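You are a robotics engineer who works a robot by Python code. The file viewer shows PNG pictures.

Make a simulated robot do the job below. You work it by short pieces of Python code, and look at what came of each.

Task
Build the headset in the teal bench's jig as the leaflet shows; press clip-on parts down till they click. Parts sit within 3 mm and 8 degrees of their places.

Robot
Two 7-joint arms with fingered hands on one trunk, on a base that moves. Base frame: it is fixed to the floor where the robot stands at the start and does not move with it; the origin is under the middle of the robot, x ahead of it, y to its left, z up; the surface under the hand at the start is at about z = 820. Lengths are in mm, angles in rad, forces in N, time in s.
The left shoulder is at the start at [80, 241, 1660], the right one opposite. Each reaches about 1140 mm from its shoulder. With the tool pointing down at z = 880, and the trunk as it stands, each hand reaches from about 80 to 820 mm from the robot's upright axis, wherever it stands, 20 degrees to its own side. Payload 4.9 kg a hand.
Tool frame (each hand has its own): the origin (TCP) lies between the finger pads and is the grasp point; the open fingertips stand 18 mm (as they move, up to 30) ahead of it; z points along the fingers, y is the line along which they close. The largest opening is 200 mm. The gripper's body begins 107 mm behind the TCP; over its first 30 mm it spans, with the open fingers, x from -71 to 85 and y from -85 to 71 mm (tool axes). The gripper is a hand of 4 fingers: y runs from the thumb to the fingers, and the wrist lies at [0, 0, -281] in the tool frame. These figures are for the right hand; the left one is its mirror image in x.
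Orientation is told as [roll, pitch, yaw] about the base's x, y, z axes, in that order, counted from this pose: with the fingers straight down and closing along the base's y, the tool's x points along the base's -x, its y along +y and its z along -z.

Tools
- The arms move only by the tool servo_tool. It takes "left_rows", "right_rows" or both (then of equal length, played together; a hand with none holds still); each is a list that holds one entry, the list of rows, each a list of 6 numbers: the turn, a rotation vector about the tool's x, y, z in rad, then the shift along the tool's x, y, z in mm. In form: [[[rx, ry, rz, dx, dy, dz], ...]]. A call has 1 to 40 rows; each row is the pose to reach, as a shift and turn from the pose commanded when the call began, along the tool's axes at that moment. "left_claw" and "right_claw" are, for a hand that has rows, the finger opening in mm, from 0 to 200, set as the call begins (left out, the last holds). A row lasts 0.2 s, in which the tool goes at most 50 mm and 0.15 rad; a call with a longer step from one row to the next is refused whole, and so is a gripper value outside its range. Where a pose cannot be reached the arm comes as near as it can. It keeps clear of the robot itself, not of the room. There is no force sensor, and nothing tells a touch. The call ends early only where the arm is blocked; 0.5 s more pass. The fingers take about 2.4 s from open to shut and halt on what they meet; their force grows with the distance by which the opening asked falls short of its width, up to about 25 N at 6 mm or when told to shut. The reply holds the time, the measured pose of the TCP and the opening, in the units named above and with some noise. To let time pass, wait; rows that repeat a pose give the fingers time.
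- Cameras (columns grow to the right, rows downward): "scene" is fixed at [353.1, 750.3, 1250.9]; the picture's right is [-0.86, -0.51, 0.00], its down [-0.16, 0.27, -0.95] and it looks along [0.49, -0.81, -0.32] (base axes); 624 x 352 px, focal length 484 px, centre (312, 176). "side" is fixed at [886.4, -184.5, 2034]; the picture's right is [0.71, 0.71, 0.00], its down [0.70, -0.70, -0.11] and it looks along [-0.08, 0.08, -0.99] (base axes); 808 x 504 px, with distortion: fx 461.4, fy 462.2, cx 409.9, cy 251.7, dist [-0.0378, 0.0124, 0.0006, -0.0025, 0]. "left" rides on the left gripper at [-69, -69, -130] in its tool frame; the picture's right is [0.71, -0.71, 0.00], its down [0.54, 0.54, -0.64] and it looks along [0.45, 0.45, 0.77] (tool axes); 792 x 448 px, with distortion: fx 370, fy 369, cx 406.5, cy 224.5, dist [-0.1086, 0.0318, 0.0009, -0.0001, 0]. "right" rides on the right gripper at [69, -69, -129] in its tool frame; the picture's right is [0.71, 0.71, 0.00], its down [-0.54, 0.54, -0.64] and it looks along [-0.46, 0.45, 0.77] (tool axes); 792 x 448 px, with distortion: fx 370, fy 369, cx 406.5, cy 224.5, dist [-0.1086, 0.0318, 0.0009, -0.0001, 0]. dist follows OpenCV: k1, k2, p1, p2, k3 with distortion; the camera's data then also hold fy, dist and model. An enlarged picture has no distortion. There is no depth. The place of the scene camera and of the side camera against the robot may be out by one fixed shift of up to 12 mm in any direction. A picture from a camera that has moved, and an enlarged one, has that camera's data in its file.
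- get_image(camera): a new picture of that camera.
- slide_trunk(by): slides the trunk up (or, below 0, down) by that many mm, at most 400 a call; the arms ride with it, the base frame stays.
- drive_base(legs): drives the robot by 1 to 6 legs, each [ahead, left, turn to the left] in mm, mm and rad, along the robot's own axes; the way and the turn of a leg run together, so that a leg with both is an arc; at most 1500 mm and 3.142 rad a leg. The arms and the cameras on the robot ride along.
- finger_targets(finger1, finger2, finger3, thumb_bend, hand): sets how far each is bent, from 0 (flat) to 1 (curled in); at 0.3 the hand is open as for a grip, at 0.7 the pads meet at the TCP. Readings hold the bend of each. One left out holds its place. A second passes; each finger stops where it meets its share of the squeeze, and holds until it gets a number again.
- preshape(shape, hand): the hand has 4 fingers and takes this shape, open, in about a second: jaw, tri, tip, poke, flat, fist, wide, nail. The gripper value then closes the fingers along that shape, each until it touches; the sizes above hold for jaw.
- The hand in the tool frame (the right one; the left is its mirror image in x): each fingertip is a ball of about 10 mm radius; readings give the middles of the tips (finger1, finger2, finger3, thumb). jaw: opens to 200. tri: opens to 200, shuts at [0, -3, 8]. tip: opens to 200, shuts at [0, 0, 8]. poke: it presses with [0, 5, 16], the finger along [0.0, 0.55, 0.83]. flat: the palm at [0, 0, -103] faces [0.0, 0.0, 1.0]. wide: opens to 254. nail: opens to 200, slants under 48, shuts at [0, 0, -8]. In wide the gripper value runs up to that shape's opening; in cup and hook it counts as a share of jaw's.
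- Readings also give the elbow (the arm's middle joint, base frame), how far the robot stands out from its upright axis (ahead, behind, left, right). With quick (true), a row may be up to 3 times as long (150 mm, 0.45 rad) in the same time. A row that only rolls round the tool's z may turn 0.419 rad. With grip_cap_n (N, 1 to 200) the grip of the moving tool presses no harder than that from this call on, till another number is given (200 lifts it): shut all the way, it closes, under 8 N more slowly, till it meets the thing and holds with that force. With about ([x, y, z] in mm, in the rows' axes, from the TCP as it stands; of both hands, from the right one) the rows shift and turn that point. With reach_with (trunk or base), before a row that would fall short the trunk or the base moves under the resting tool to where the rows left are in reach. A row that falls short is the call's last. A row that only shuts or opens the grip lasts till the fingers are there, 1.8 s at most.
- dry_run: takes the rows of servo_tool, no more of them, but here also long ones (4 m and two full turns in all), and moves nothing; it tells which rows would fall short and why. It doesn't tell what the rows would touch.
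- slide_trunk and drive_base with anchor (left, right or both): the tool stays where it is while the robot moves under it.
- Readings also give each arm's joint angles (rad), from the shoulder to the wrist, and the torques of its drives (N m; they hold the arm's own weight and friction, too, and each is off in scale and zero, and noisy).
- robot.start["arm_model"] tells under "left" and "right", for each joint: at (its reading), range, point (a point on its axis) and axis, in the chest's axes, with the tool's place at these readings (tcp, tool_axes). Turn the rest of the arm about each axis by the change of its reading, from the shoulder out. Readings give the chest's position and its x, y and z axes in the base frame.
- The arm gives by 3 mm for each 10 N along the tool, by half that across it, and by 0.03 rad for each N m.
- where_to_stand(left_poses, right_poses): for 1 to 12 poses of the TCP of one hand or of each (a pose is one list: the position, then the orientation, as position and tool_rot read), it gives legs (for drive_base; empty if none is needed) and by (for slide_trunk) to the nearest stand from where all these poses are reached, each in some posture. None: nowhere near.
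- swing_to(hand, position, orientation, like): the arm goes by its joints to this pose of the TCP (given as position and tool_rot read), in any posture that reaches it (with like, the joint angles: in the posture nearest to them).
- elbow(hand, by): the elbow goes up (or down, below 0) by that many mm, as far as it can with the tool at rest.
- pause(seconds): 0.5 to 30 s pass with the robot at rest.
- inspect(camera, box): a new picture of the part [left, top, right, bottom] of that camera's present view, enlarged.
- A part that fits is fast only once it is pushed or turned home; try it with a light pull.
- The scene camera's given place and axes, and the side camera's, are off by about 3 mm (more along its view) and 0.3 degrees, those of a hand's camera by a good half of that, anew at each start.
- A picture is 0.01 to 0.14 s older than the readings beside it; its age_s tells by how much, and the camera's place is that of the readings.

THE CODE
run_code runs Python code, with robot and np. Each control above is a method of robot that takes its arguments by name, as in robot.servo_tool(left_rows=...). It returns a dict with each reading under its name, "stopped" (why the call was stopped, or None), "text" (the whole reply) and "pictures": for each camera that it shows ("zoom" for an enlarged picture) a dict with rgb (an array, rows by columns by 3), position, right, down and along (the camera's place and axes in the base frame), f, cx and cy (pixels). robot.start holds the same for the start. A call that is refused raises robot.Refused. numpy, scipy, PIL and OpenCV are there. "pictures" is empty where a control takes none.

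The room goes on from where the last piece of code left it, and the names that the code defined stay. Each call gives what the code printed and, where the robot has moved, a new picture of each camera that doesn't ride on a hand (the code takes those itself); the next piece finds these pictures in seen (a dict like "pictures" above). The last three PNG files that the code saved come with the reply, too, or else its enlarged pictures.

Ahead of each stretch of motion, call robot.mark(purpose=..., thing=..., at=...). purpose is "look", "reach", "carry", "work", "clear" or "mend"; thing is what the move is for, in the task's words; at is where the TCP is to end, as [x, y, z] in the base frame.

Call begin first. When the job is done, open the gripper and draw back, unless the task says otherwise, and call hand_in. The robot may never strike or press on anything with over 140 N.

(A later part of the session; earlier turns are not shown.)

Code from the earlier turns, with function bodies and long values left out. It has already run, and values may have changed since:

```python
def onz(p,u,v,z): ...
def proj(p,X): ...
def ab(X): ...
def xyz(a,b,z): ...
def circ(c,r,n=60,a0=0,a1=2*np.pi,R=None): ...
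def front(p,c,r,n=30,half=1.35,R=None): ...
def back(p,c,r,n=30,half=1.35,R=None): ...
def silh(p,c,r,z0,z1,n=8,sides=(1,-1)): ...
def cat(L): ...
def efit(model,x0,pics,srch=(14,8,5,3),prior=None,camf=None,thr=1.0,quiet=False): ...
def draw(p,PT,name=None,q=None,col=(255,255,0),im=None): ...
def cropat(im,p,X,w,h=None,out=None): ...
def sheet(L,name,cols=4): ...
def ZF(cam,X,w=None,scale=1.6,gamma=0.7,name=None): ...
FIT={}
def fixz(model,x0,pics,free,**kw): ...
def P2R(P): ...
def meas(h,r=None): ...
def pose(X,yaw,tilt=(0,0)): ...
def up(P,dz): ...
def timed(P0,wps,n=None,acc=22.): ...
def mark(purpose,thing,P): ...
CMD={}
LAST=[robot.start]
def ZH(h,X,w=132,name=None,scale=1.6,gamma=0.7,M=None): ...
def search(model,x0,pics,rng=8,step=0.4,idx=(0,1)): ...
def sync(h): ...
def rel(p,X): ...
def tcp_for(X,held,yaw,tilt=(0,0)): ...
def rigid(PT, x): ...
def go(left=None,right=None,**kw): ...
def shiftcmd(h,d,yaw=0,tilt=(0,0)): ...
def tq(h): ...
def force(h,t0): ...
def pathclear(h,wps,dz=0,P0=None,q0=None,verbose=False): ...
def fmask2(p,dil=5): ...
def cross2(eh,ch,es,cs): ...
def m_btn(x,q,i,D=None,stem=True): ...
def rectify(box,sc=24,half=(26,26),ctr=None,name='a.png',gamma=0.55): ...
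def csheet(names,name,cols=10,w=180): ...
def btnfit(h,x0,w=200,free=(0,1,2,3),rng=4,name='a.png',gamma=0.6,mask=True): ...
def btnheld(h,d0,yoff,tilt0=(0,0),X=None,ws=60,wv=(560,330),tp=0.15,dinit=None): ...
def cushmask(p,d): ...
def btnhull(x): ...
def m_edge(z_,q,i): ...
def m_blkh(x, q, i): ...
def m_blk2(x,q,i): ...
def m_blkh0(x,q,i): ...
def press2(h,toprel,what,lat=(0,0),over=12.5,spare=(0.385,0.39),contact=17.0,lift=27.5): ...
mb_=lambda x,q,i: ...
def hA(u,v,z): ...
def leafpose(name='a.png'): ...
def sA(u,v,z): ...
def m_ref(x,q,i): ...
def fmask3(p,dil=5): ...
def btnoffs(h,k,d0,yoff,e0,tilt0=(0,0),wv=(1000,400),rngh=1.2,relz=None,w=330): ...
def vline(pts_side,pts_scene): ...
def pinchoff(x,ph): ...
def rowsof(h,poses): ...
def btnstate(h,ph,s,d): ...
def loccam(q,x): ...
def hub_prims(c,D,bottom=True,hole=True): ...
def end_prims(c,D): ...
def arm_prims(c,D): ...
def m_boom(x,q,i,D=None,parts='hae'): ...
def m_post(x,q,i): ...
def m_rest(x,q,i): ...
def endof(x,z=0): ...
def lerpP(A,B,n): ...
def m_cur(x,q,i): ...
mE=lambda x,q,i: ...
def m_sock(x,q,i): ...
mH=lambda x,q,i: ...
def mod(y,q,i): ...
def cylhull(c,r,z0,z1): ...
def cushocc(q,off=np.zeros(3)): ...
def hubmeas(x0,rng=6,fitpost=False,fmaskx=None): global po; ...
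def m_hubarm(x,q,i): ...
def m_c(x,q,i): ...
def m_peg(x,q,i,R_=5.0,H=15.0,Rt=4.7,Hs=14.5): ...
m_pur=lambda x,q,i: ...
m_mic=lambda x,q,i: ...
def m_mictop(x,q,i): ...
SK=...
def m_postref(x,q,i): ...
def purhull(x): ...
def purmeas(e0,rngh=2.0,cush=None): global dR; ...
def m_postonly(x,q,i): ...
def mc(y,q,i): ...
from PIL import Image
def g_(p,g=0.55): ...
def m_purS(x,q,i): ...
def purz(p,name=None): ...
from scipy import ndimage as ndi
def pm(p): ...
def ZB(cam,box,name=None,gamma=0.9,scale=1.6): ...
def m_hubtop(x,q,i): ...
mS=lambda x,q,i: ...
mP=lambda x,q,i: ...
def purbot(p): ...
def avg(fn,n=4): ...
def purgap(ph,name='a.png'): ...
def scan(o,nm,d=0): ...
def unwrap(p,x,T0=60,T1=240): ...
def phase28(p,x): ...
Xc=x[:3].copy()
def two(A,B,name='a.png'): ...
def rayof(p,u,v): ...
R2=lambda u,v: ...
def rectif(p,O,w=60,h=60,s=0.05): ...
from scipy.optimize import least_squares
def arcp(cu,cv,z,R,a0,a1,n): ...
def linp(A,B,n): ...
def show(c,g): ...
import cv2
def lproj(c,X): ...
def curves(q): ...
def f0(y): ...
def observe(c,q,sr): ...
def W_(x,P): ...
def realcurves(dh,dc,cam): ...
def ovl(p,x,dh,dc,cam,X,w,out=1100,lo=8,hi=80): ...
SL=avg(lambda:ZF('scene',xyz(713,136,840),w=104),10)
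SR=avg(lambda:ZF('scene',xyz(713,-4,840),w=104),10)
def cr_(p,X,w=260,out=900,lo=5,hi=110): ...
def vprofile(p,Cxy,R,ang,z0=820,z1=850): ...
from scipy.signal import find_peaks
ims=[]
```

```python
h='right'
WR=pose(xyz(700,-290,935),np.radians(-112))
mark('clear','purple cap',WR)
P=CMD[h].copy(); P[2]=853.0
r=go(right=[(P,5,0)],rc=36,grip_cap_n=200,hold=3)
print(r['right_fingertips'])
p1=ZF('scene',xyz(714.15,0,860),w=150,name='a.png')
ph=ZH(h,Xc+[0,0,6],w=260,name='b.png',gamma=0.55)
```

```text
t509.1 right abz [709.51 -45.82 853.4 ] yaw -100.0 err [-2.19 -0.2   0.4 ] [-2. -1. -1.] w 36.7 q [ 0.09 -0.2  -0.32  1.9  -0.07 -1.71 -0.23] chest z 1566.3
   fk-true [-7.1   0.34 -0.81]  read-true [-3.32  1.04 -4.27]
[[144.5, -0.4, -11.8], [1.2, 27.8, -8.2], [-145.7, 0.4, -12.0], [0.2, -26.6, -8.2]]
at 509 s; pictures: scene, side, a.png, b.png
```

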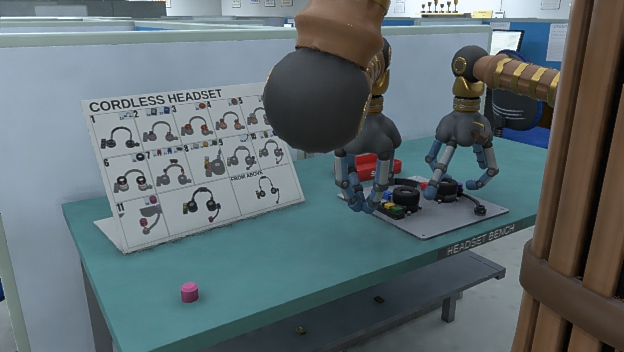

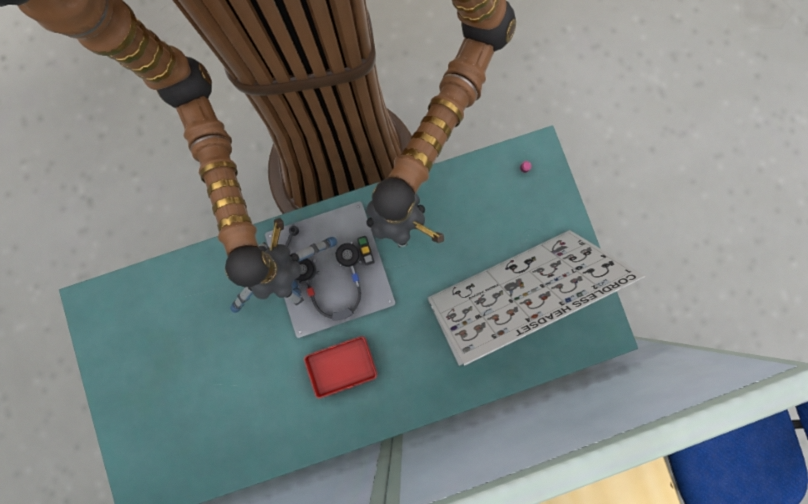

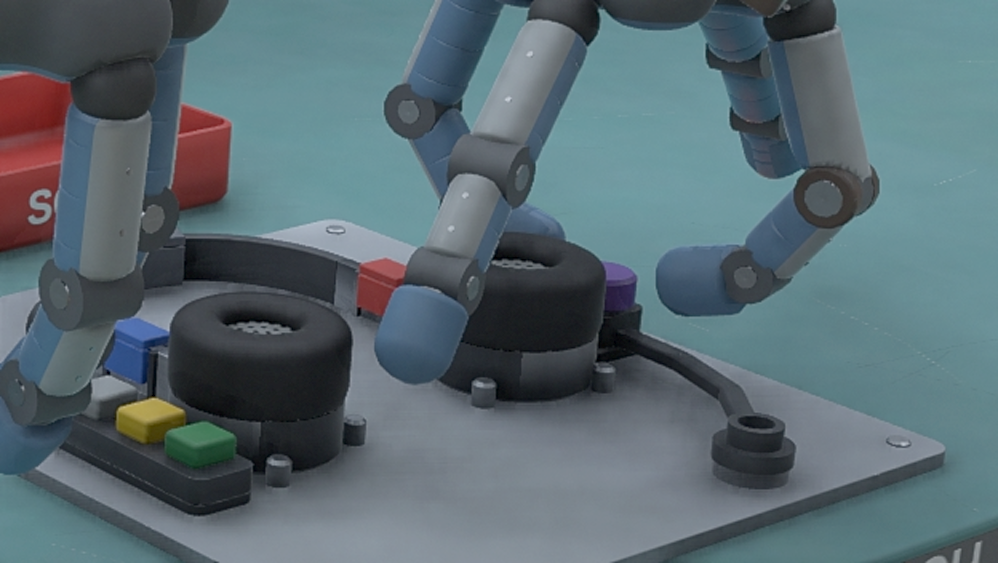

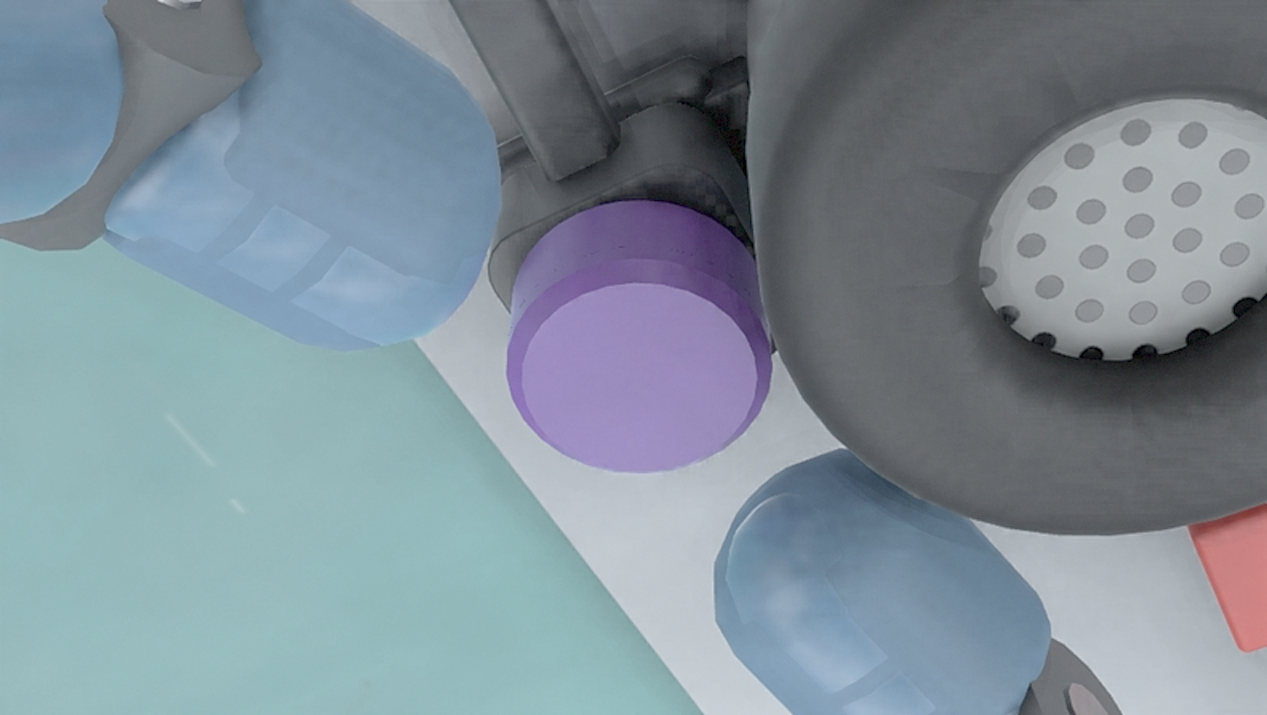

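```python
sS=avg(lambda:ZF('scene',SK,w=104),4); sD=avg(lambda:ZF('side',SK),4)
def m_end(x,q,i):
    xx=np.r_[x[:3]-[0,0,12.08],0,0,0]; c=loccam(q,xx); z=lambda t:np.array([0,0,t])
    L=[circ(z(12.08),5.85,24),back(c,z(12.0),8.94,16,1.5),front(c,z(12.0),8.94,16,1.3),silh(c,z(0),8.94,6,11.5,6),silh(c,z(0),12.94,0.5,4.6,5),front(c,z(0.1),12.94,16,1.2)]
    return rigid(cat(L),xx)
xe=search(m_end,SK.copy(),[sS],rng=5,step=0.4); xe=fixz(m_end,xe,[sS],(0,1),srch=(6,4,3)); print('scene',ab(xe))
xd=search(lambda x,q,i:cat([circ(x[:3],5.85,24),circ(x[:3]-[0,0,9],12.94,30)]),SK.copy(),[sD],rng=5,step=0.4); print('side',ab(xd))
sheet([cropat(draw(sS,m_end(xe,sS,0)),sS,xe,180,160,600),cropat(draw(sD,cat([circ(xd,5.85,24),circ(xd-[0,0,9],12.94,30)])),sD,xd,200,178,600)],'a.png',2)
print(ab(meas('left')[:3]),np.degrees(meas('left')[5]), LAST[0]['left_fingertips'], LAST[0]['left_joint angles'])
```

```text
  fit n=86 med=0.24 px inl=0.98
scene [605.78  -3.94 843.2 ]
side [603.18  -1.27 843.2 ]
[679.94 263.14 888.6 ] -299.8968991783014 [[-11.8, -0.1, 8.4], [-0.5, 12.9, 8.6], [12.9, 0.3, 8.0], [0.2, -12.5, 8.5]] [-1.155, -0.503, 0.578, 2.135, 0.271, -1.698, -2.372]
at 509 s; pictures: a.png
```

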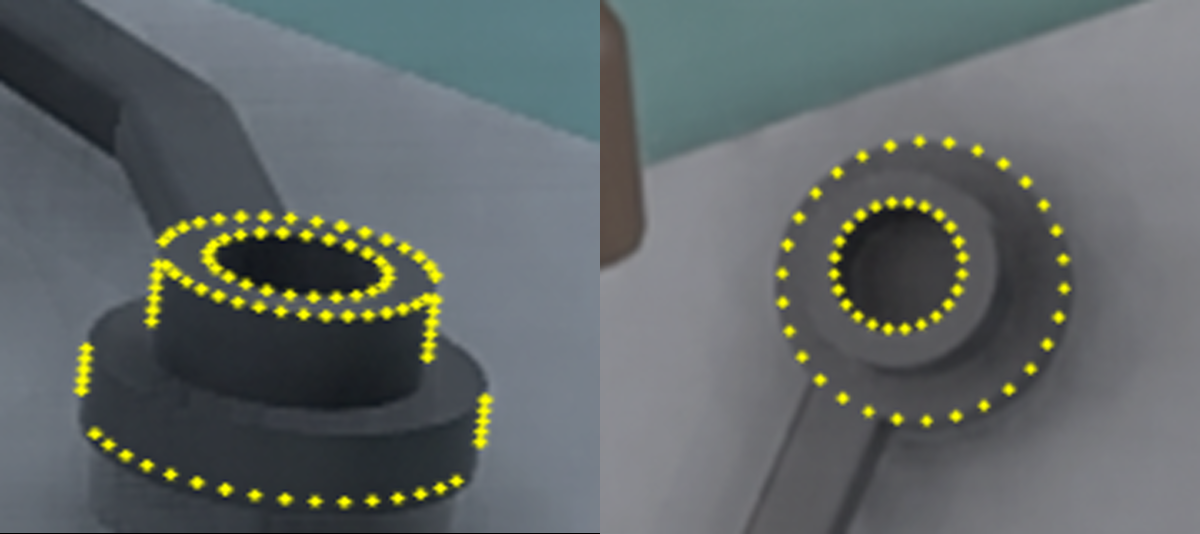

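```python
SK=xyz(603.4,-1.5,844.3)
sync('left'); sync('right')
dL=np.array([-1.5,-5.5,-2.0])
PL=tcp_for(SK-dL+[0,0,13],np.array([0,0,21.5]),np.radians(-300))
wl=[(up(CMD['left'],10),4,3),(pose(xyz(625,60,900),np.radians(-300)),38,25),(up(PL,10),25,6),(PL,10,0)]
wr=[(up(CMD['right'],54),22,10),(WR,45,0)]
Ll=timed(CMD['left'],wl); Lr=timed(CMD['right'],wr); n=max(len(Ll),len(Lr)); print(len(Ll),len(Lr))
Ll=timed(CMD['left'],wl,n); Lr=timed(CMD['right'],wr,n)
for a_,b_ in zip(Ll,Lr): print(ab(a_[:3]).round(),ab(b_[:3]).round(),round(np.linalg.norm((a_-b_)[:2])))
pathclear('left',wl); pathclear('right',wr)
```

```text
12 10
[680. 263. 892.] [710. -46. 863.] 310
[680. 263. 896.] [710. -46. 879.] 310
[676. 248. 899.] [710. -46. 896.] 296
[667. 216. 899.] [709. -59. 909.] 279
[658. 182. 899.] [708. -92. 913.] 278
[649. 147. 899.] [ 706. -125.  916.] 279
[639. 113. 900.] [ 705. -159.  920.] 280
[630.  78. 900.] [ 704. -193.  924.] 281
[620.  49. 898.] [ 702. -227.  928.] 288
[612.  27. 895.] [ 701. -259.  931.] 300
[603.   6. 890.] [ 700. -281.  934.] 303
[602.   4. 881.] [ 700. -290.  935.] 310
12 rows {'fore': 312, 'wrist': 303, 'neck': 245, 'hand': 134, 'cam': 178, 'wall_hand': 467, 'wall_cam': 443, '-err': -0.0} q [-1.34 -0.08  0.37  1.85  0.03 -1.78 -2.07]
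10 rows {'fore': 411, 'wrist': 402, 'neck': 360, 'hand': 275, 'cam': 382, 'wall_hand': 437, 'wall_cam': 568, '-err': -0.0} q [ 0.33 -0.07 -0.    1.98 -0.   -1.91 -0.57]
at 509 s; pictures: none, as the robot has not moved
```

```python
mark('carry','brass microphone',PL)
r=go(left=wl,right=wr)
h='left'
print(r['left_fingertips'])
ph=ZH(h,SK-dL+[0,0,10],w=200,name='b.png',gamma=0.6)
s=ZF('scene',SK+[0,0,12],w=60,name='a.png',gamma=0.6)
```

```text
t512.7 left abz [602.73   3.52 880.2 ] yaw -299.9 err [ 0.12 -0.71 -0.6 ] [-0.  4.  2.] w 4.8 q [-1.3  -0.09  0.33  1.87  0.03 -1.78 -2.06] chest z 1564.7
t512.7 right abz [ 701.85 -290.2   934.6 ] yaw -112.0 err [ 1.57 -1.   -0.4 ] [0. 0. 1.] w 36.8 q [ 0.31 -0.08  0.02  2.    0.   -1.91 -0.56] chest z 1564.7
   fk-true [-2.47 -2.17  0.84]  read-true [ 0.42 -3.09 -0.7 ]
   fk-true [-6.13  0.51 -3.16]  read-true [-1.47  0.84 -4.67]
[[-13.5, -0.5, 8.8], [-0.5, 12.9, 8.6], [13.4, -0.8, 7.8], [-0.7, -13.5, 7.9]]
at 513 s; pictures: scene, side, b.png, a.png
```

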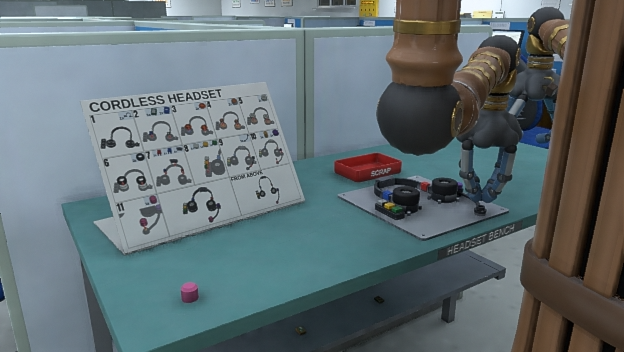

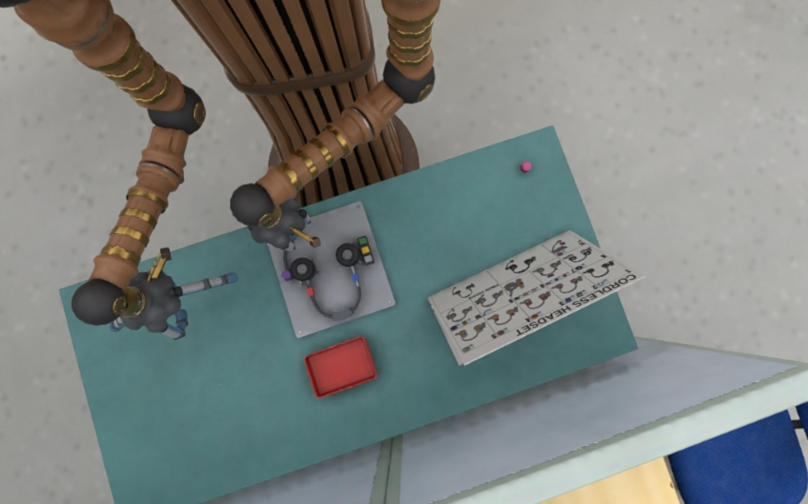

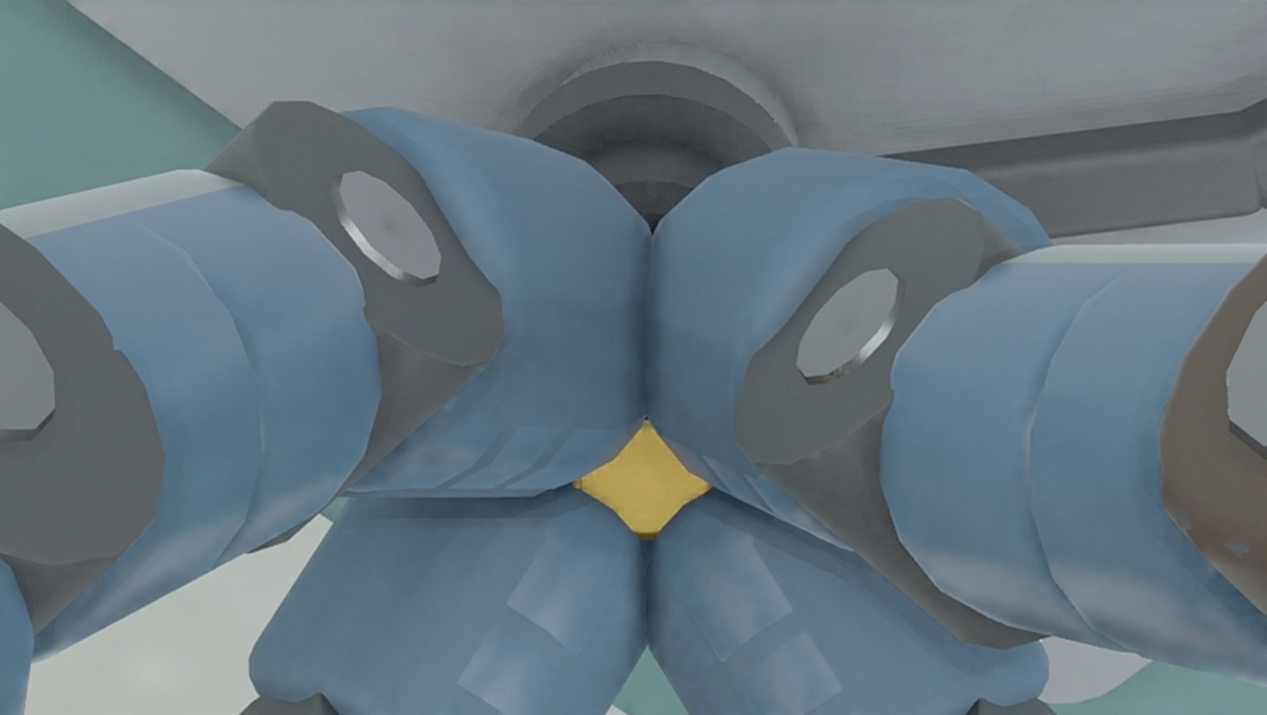

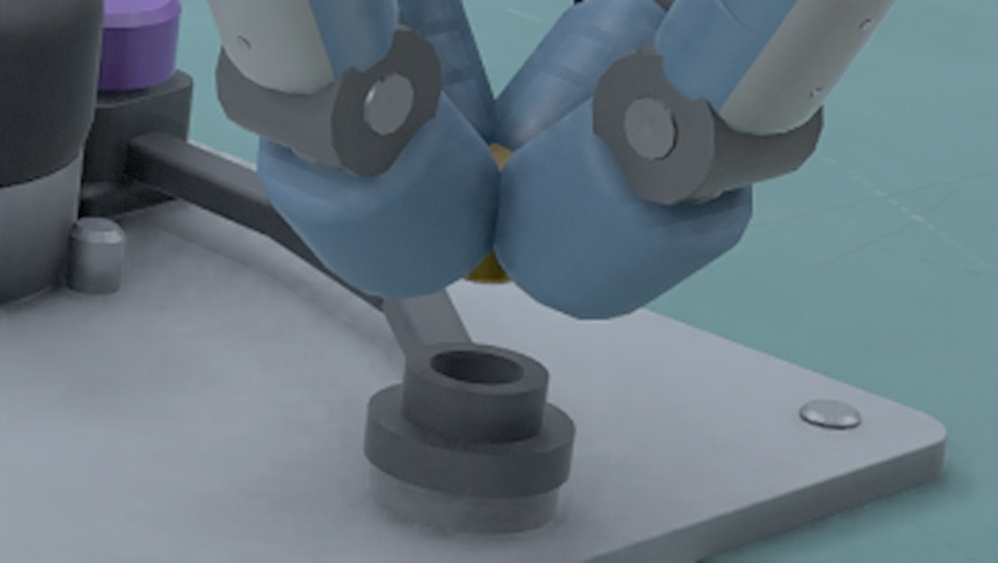

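```python
h='left'
def brassmask(p):
    r=ndi.gaussian_filter(p['rgb'].astype(float),(0.7,0.7,0)); return (r[...,0]-r[...,2])/(r.sum(2)+20)
def micmeas(SKs=None,show=True):
    M=meas('left'); Rm=P2R(M)
    ph=avg(lambda:ZH('left',M[:3]+Rm@np.array([0,0,25]),w=170),3)
    s=avg(lambda:ZF('scene',SK+[0,0,10],w=104),5)
    return ph,s
ph,s=micmeas()
M=ph['M']; Rm=P2R(M)
Image.fromarray(cropat(g_(s,0.55),s,SK+[0,0,12],200,200,900) if False else np.array(cropat(g_(s,0.55),s,SK+[0,0,12],200,200,900))).save('a.png')
def m_endh(x,q,i):
    xx=np.r_[x[:3]-[0,0,12.08],0,0,0]; c=loccam(q,xx); z=lambda t:np.array([0,0,t])
    return rigid(cat([front(c,z(12.08),5.85,10,0.5),front(c,z(12.0),8.94,14,0.6),front(c,z(5.1),12.94,20,0.9),front(c,z(0.1),12.94,20,0.9)]),xx)
eh=search(m_endh,SK-dL,[fmask2(ph)],rng=5,step=0.4); eh=efit(m_endh,eh,[fmask2(ph)],srch=(8,6,4,3)); print('socket rel',rel(ph,eh), ab(eh))
im=draw(ph,m_endh(eh,ph,0),col=(0,255,0),im=g_(ph,0.6))
mt=M[:3]+Rm@np.array([0,0,21.5])
im=draw(ph,cat([circ(mt+[0,0,15.1],5.0,24)]),im=im); Image.fromarray(im).save('b.png')
```

```text
fit n=50 med=0.40 px inl=0.84
socket rel [-0.34 -1.23 40.34] [603.85   3.7  839.86]
at 513 s; pictures: a.png, b.png
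```

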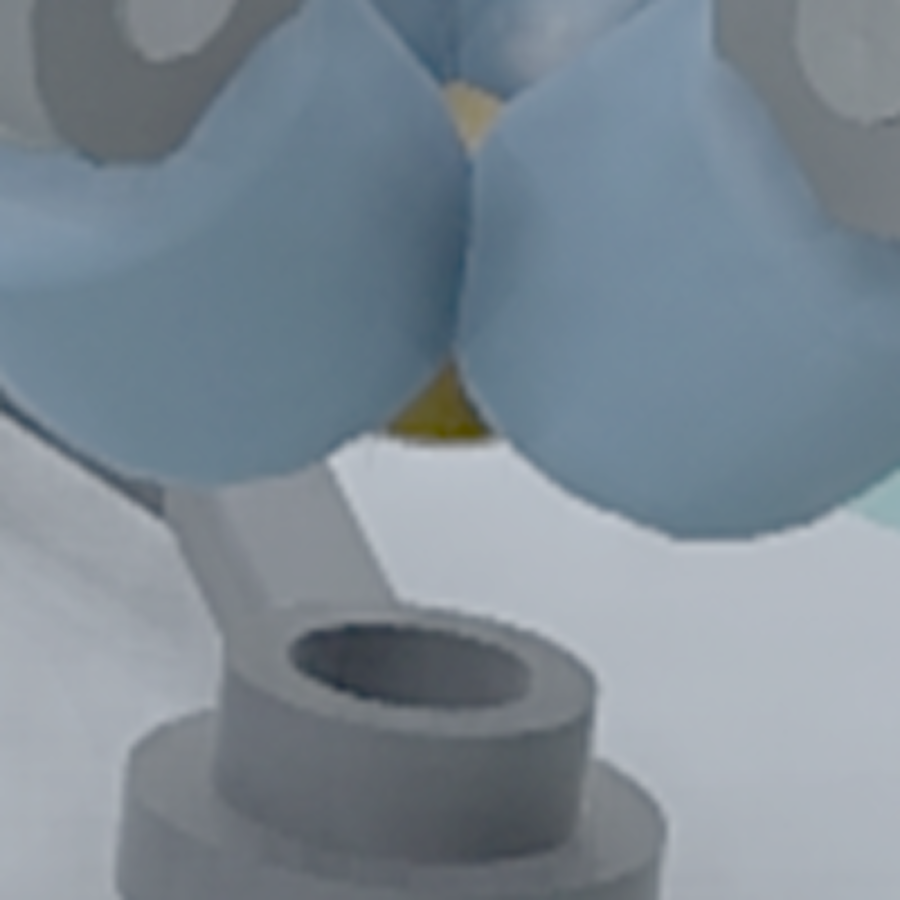

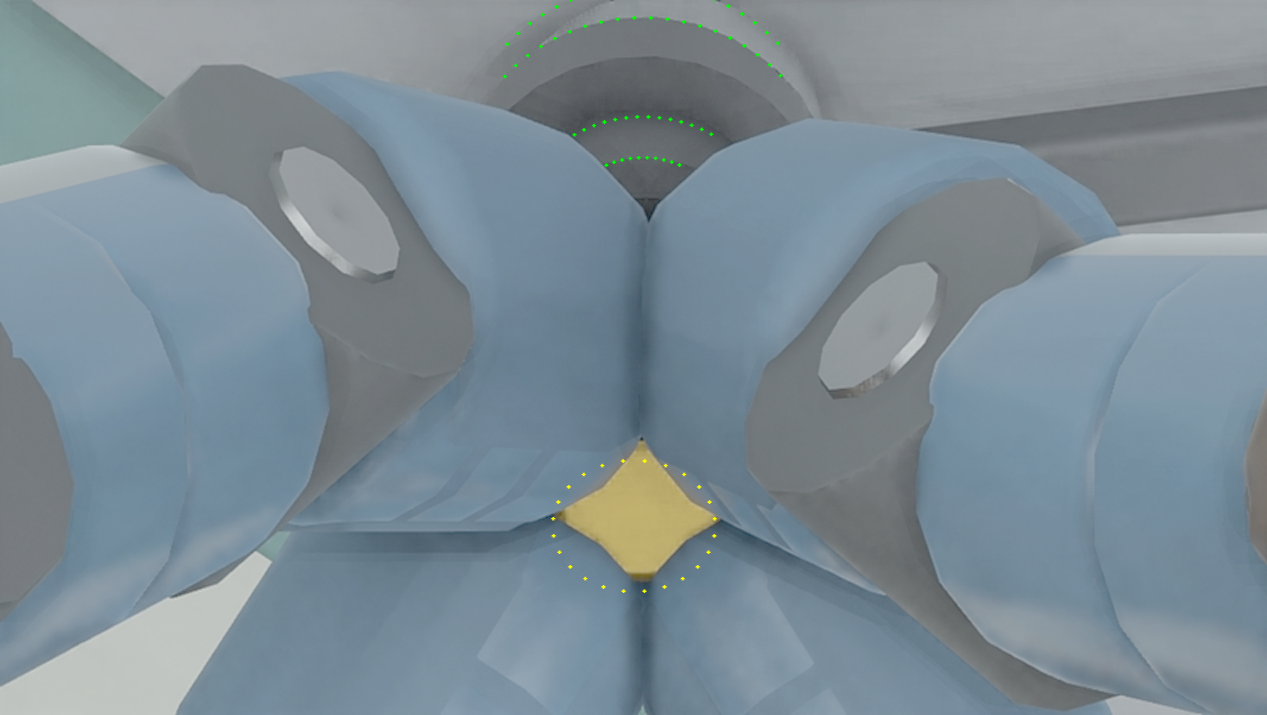

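```python
def sockh(ph,x0):
    e=efit(lambda y,q,i:m_endh(np.r_[y,x0[2]],q,i),x0[:2],[fmask2(ph)],srch=(12,8,6,4,3)); return np.r_[e,x0[2]]
x0=onz(ph,645,300,842.5) if False else None
e0=SK-dL; e0=np.array(onz(ph,*(proj(ph,eh)[0]+[0,40]),842.5)).ravel()
eh=sockh(ph,e0); eh3=efit(m_endh,eh,[fmask2(ph)],srch=(4,3)); print('socket rel',rel(ph,eh),rel(ph,eh3))
xe=fixz(m_end,SK.copy(),[s],(0,1),srch=(8,6,4,3)); print('scene socket',ab(xe))
# brass outline points in the scene
B=brassmask(s); u0,v0=proj(s,xe+[0,0,13])[0]
def lowedge(p,us,v0,v1):
    G=ndi.gaussian_filter(p['rgb'].astype(float)[...,2],0.6); out=[]
    for u in us:
        vs=np.arange(v0,v1,0.1); v=ndi.map_coordinates(G,[vs,np.full(len(vs),u)],order=3); g=np.gradient(v); out.append((u,vs[np.argmax(g)]))
    return np.array(out)
lab,nl=ndi.label(B>0.15); sl=[(l,ndi.find_objects(lab)[l-1]) for l in range(1,nl+1) if (lab==l).sum()>20]
for l,q_ in sl: print(l,q_,(lab==l).sum())
print(u0,v0)
im=draw(ph,m_endh(eh,ph,0),col=(0,255,0),im=g_(ph,0.6)); Image.fromarray(im).save('b.png')
```

```text
fit n=31 med=0.50 px inl=0.87
  fit n=27 med=0.23 px inl=0.96
socket rel [ 0.85 -0.07 37.7 ] [ 0.07 -0.82 35.53]
  fit n=86 med=0.33 px inl=0.93
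scene socket [604.09  -1.66 844.3 ]
1 (slice(101, 122, None), slice(0, 13, None)) 212
2 (slice(257, 271, None), slice(493, 512, None)) 144
502.78392631847805 267.94293661072425
at 513 s; pictures: b.png
```

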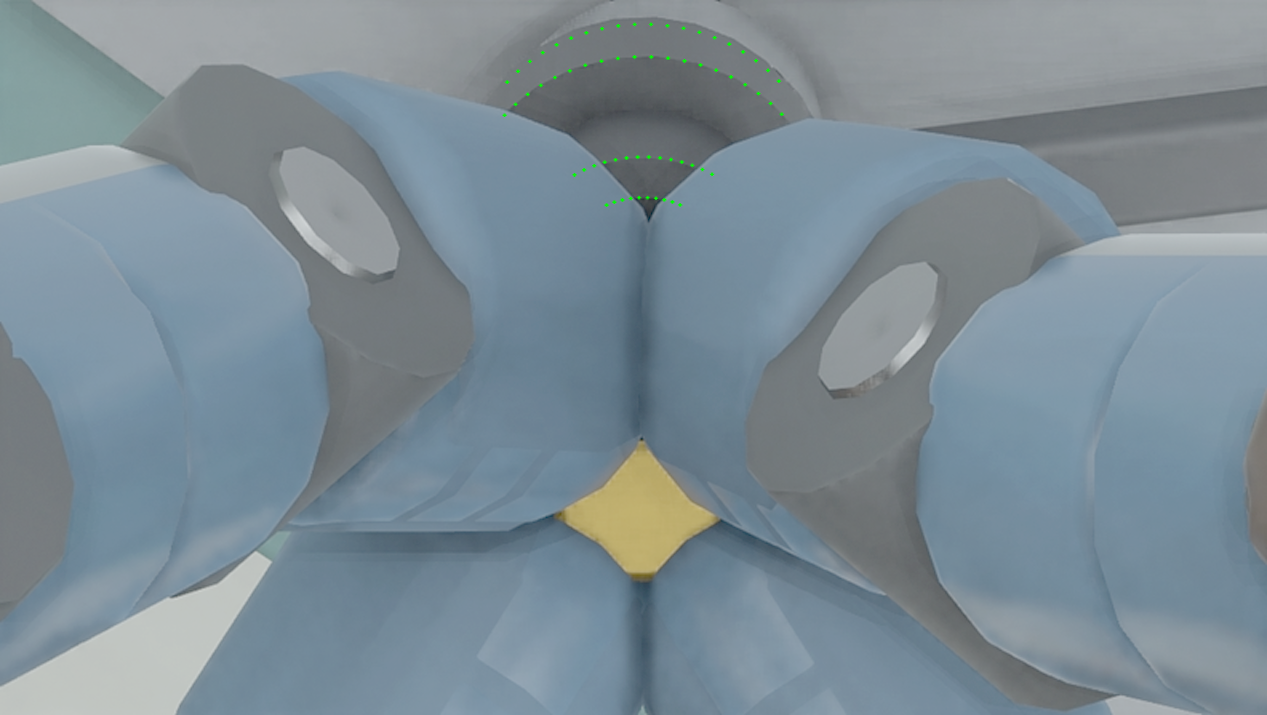

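```python
E=lowedge(s,np.arange(491,512),264,277); print(E[:,1].round(1))
def resid(y):
    X=xe+y[0]*np.array(s['right'])*[1,1,0]+[0,0,y[1]]; t=np.linspace(0,2*np.pi,400); U=proj(s,np.c_[X[0]+4.9*np.cos(t),X[1]+4.9*np.sin(t),np.full(400,X[2])])
    lo=U[U[:,1]>proj(s,X)[0,1]+0.1*(U[:,0]-proj(s,X)[0,0])]; lo=lo[np.argsort(lo[:,0])]; return np.interp(E[1:-2,0],lo[:,0],lo[:,1])-E[1:-2,1]
R_=least_squares(resid,[0,13],loss='soft_l1',f_scale=0.2); print('scene: right, up',R_.x,np.abs(R_.fun).mean())
X=xe+R_.x[0]*np.array(s['right'])*[1,1,0]+[0,0,R_.x[1]]
big=cv2.resize(g_(s,0.55),None,fx=6,fy=6,interpolation=cv2.INTER_CUBIC)
for zz in (0,15.1):
    t=np.linspace(0,2*np.pi,30)
    for u,v in proj(s,np.c_[X[0]+5*np.cos(t),X[1]+5*np.sin(t),np.full(30,X[2]+zz)]): cv2.circle(big,(int(u*6+3),int(v*6+3)),2,(255,0,0),-1)
for u,v in proj(s,np.c_[xe[0]+5.85*np.cos(t),xe[1]+5.85*np.sin(t),np.full(30,xe[2])]): cv2.circle(big,(int(u*6+3),int(v*6+3)),2,(0,255,0),-1)
Image.fromarray(big[170*6:350*6,410*6:600*6]).save('a.png')
print(Rm[:,0],Rm[:,1],s['right'])
```

```text
[270.8 270.9 270.9 270.8 272.4 272.4 272.6 272.6 272.6 272.6 272.6 272.5 272.5 272.6 272.6 272.5 272.5 272.5 272.5 272.5 272.5]
scene: right, up [-1.38 13.81] 0.2583261428303685
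[-0.5  -0.87  0.  ] [-0.87  0.5   0.  ] [-0.86 -0.51  0.  ]
at 513 s; pictures: a.png
```

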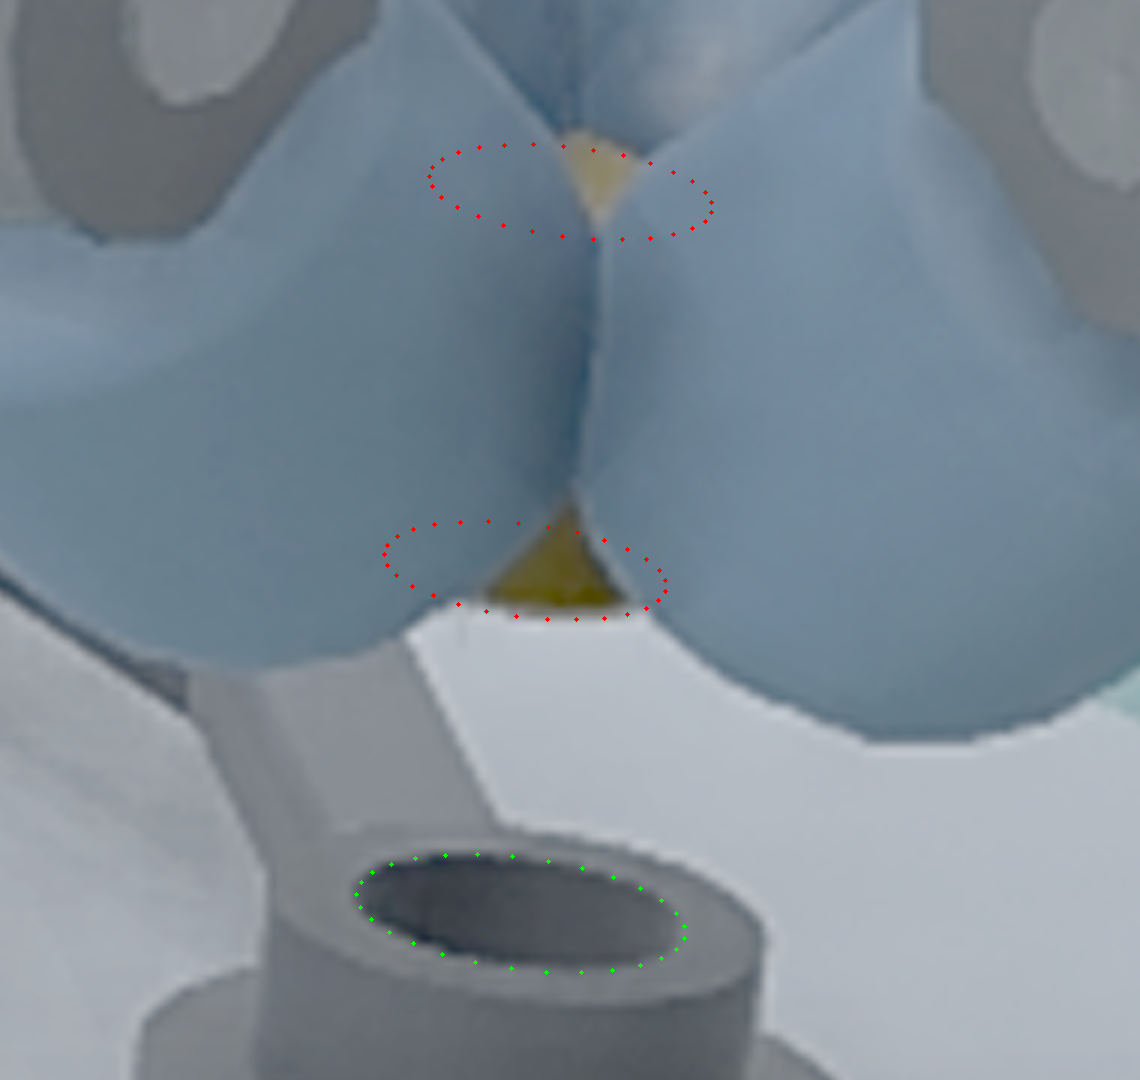

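```python
def seamoff(s,xe,pts,Rm):
    # pts: (u,v,r) on the near (+r) or far (-r) finger seam; returns the axis' offset along the horizontal normal of the line of sight
    d=np.array(s['position'])-xe; d[2]=0; d/=np.linalg.norm(d); e=np.cross([0,0,1],d)
    dg=max([Rm@np.array([a,b,0])/2**.5 for a in (1,-1) for b in (1,-1)],key=lambda w:w@d); out=[]
    for u,v,r_ in pts:
        ry=rayof(s,u,v); C=np.array(s['position']); A=np.c_[ry,-e,-np.array([0,0,1.])]
        t,o,z=np.linalg.solve(A,xe+dg*r_-C); out.append((round(o,2),round(z,1)))
    return e,out
cv=lambda x,y:((x-3)/6+410,(y-3)/6+170)
e,out=seamoff(s,xe,[(*cv(572,488),10),(*cv(590,370),8),(*cv(600,225),9),(*cv(572,110),-9),(*cv(578,30),-13)],Rm); print(Rm.T@e,out)
```

```text
[0.65 0.76 0.  ] [(np.float64(-0.83), np.float64(20.8)), (np.float64(-0.53), np.float64(24.7)), (np.float64(-0.87), np.float64(30.8)), (np.float64(-0.86), np.float64(28.8)), (np.float64(-0.66), np.float64(30.6))]
at 513 s; pictures: none, as the robot has not moved
```

```python
h='left'
P=shiftcmd(h,Rm@np.array([0.7,0.3,10.8]))
r=go(left=[(P,4,0)])
ph,s=micmeas(); M=ph['M']; Rm=P2R(M)
eh=sockh(ph,eh); print('socket rel',rel(ph,eh))
im=draw(ph,m_endh(eh,ph,0),col=(0,255,0),im=g_(ph,0.6)); Image.fromarray(im).save('b.png')
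big=cv2.resize(g_(s,0.55),None,fx=6,fy=6,interpolation=cv2.INTER_CUBIC)
t=np.linspace(0,2*np.pi,30)
for u,v in proj(s,np.c_[xe[0]+5.85*np.cos(t),xe[1]+5.85*np.sin(t),np.full(30,xe[2])]): cv2.circle(big,(int(u*6+3),int(v*6+3)),2,(0,255,0),-1)
Image.fromarray(big[170*6:350*6,410*6:600*6]).save('a.png')
```

```text
t513.7 left abz [603.18   3.96 869.4 ] yaw -299.9 err [ 1.37 -0.05 -0.6 ] [1. 3. 2.] w 4.9 q [-1.3  -0.09  0.32  1.84  0.03 -1.75 -2.06] chest z 1564.7
   fk-true [-2.74 -2.89  0.84]  read-true [ 1.24 -1.94 -0.7 ]
  fit n=11 med=1.96 px inl=0.45
socket rel [ 0.53  0.   26.9 ]
at 514 s; pictures: scene, side, b.png, a.png
```

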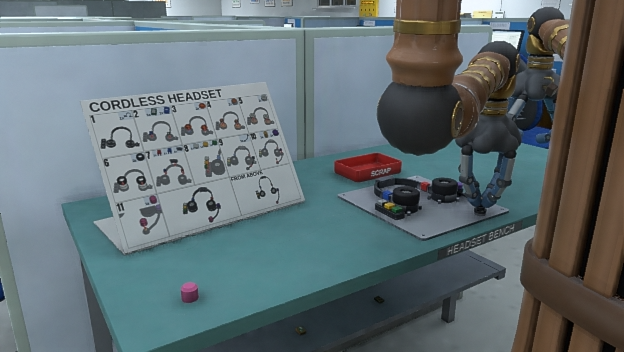

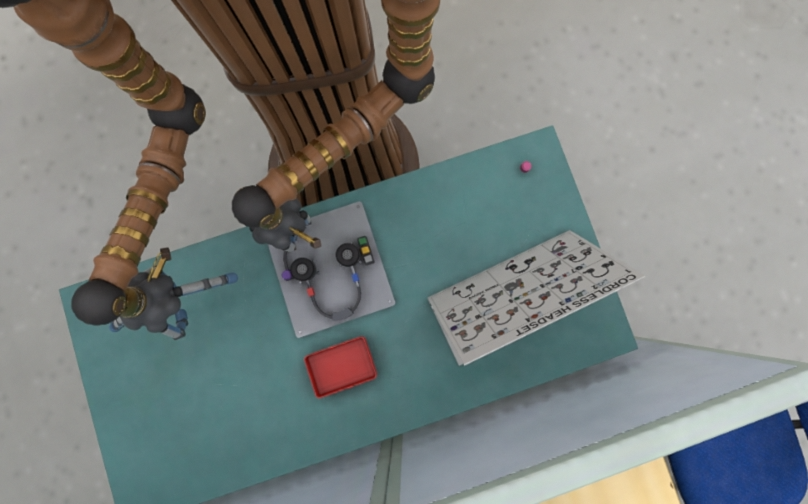

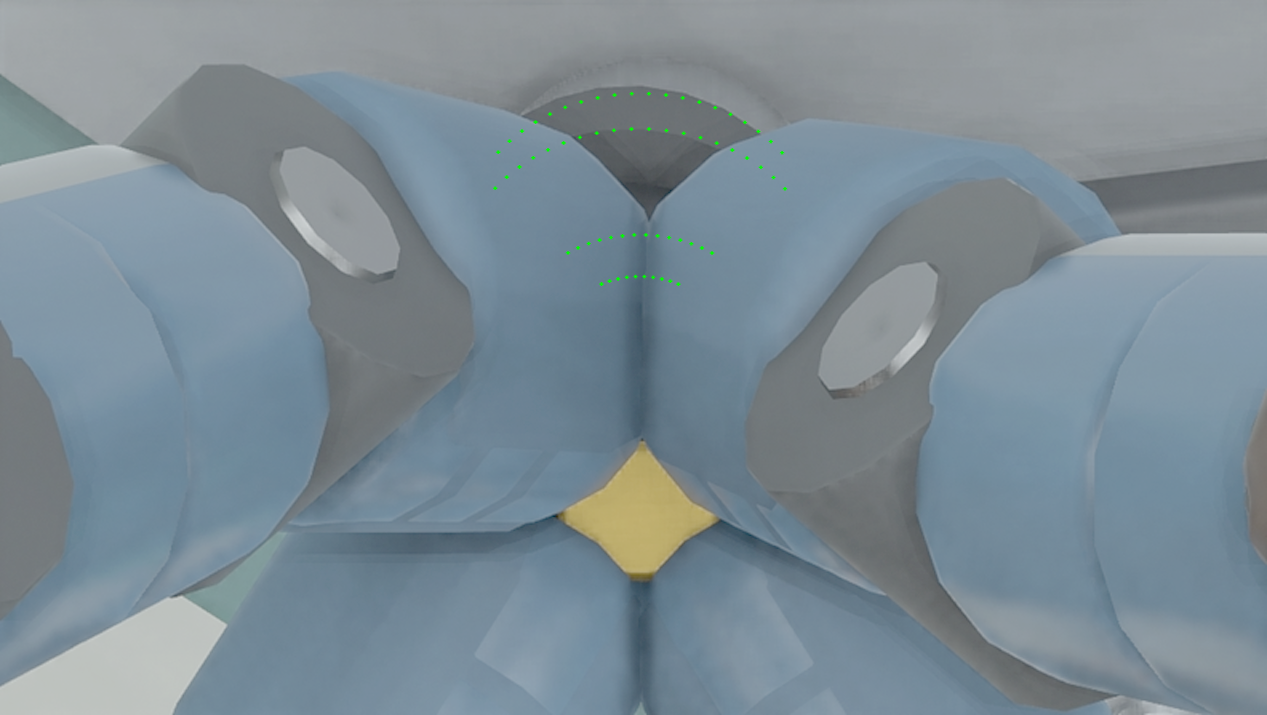

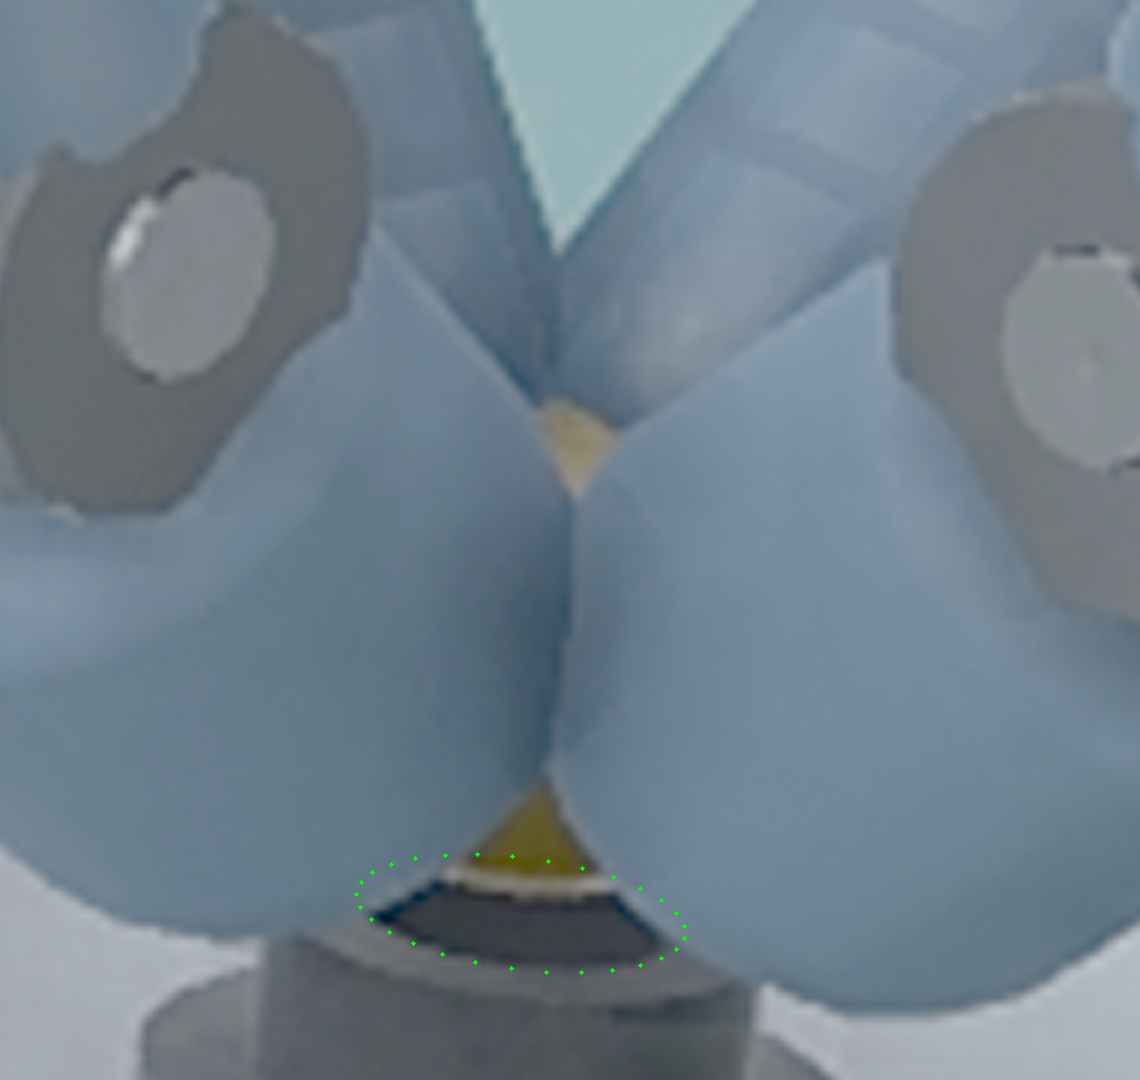

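```python
e,out=seamoff(s,xe,[(*cv(548,765),10),(*cv(568,640),8),(*cv(578,500),9),(*cv(552,380),-9),(*cv(557,290),-13)],Rm); print(Rm.T@e,out)
# hand view: centre of the base's lower arc
Gh=ndi.gaussian_filter(ph['rgb'].astype(float).mean(2),0.8); pts=[]
for u in range(535,750,4):
    vs=np.arange(70,128,0.1); v=ndi.map_coordinates(Gh,[vs,np.full(len(vs),u)],order=1); pts.append((u,vs[np.argmin(np.gradient(v))]))
pts=np.array(pts); cf=np.polyfit(pts[:,0]-640,pts[:,1],2); print('arc centre',640-cf[1]/2/cf[0],'axis',proj(ph,M[:3]+Rm@np.array([-9,-9,39]))[0],proj(ph,M[:3]+Rm@np.array([0,0,8]))[0])
print(proj(ph,M[:3]+Rm@np.array([[0.0,0,0]]).ravel()))
```

```text
[0.65 0.76 0.  ] [(np.float64(-0.5), np.float64(9.8)), (np.float64(-0.17), np.float64(14.0)), (np.float64(-0.49), np.float64(19.9)), (np.float64(-0.42), np.float64(18.0)), (np.float64(-0.3), np.float64(20.2))]
arc centre 628.0248355336413 axis [633.92  90.53] [634.17 511.39]
[[634.12 589.82]]
at 514 s; pictures: none, as the robot has not moved
```

```python
h='left'
t0=tq(h)
r=go(left=[(shiftcmd(h,Rm@np.array([0.05,0.35,7.5])),2.5,0)])
print(force(h,t0),r['left_fingertips'])
ph,s=micmeas(); M=ph['M']; Rm=P2R(M)
Image.fromarray(g_(ph,0.6)).save('b.png')
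big=cv2.resize(g_(s,0.55),None,fx=6,fy=6,interpolation=cv2.INTER_CUBIC)
for u,v in proj(s,np.c_[xe[0]+5.85*np.cos(t),xe[1]+5.85*np.sin(t),np.full(30,xe[2])]): cv2.circle(big,(int(u*6+3),int(v*6+3)),2,(0,255,0),-1)
Image.fromarray(big[200*6:380*6,410*6:600*6]).save('a.png')
```

```text
t514.8 left abz [601.79   4.28 861.3 ] yaw -299.9 err [ 0.62  0.71 -1.2 ] [1. 3. 2.] w 4.9 q [-1.3  -0.09  0.32  1.82  0.03 -1.74 -2.06] chest z 1564.8
   fk-true [-3.27 -1.78  0.22]  read-true [ 0.23 -1.6  -1.3 ]
(np.float64(-0.43466826609214143), array([-0.95, -0.09, -0.54])) [[-13.5, -0.5, 8.8], [-0.5, 12.9, 8.6], [13.3, -0.5, 8.1], [-0.7, -13.5, 7.9]]
at 515 s; pictures: scene, side, b.png, a.png
```

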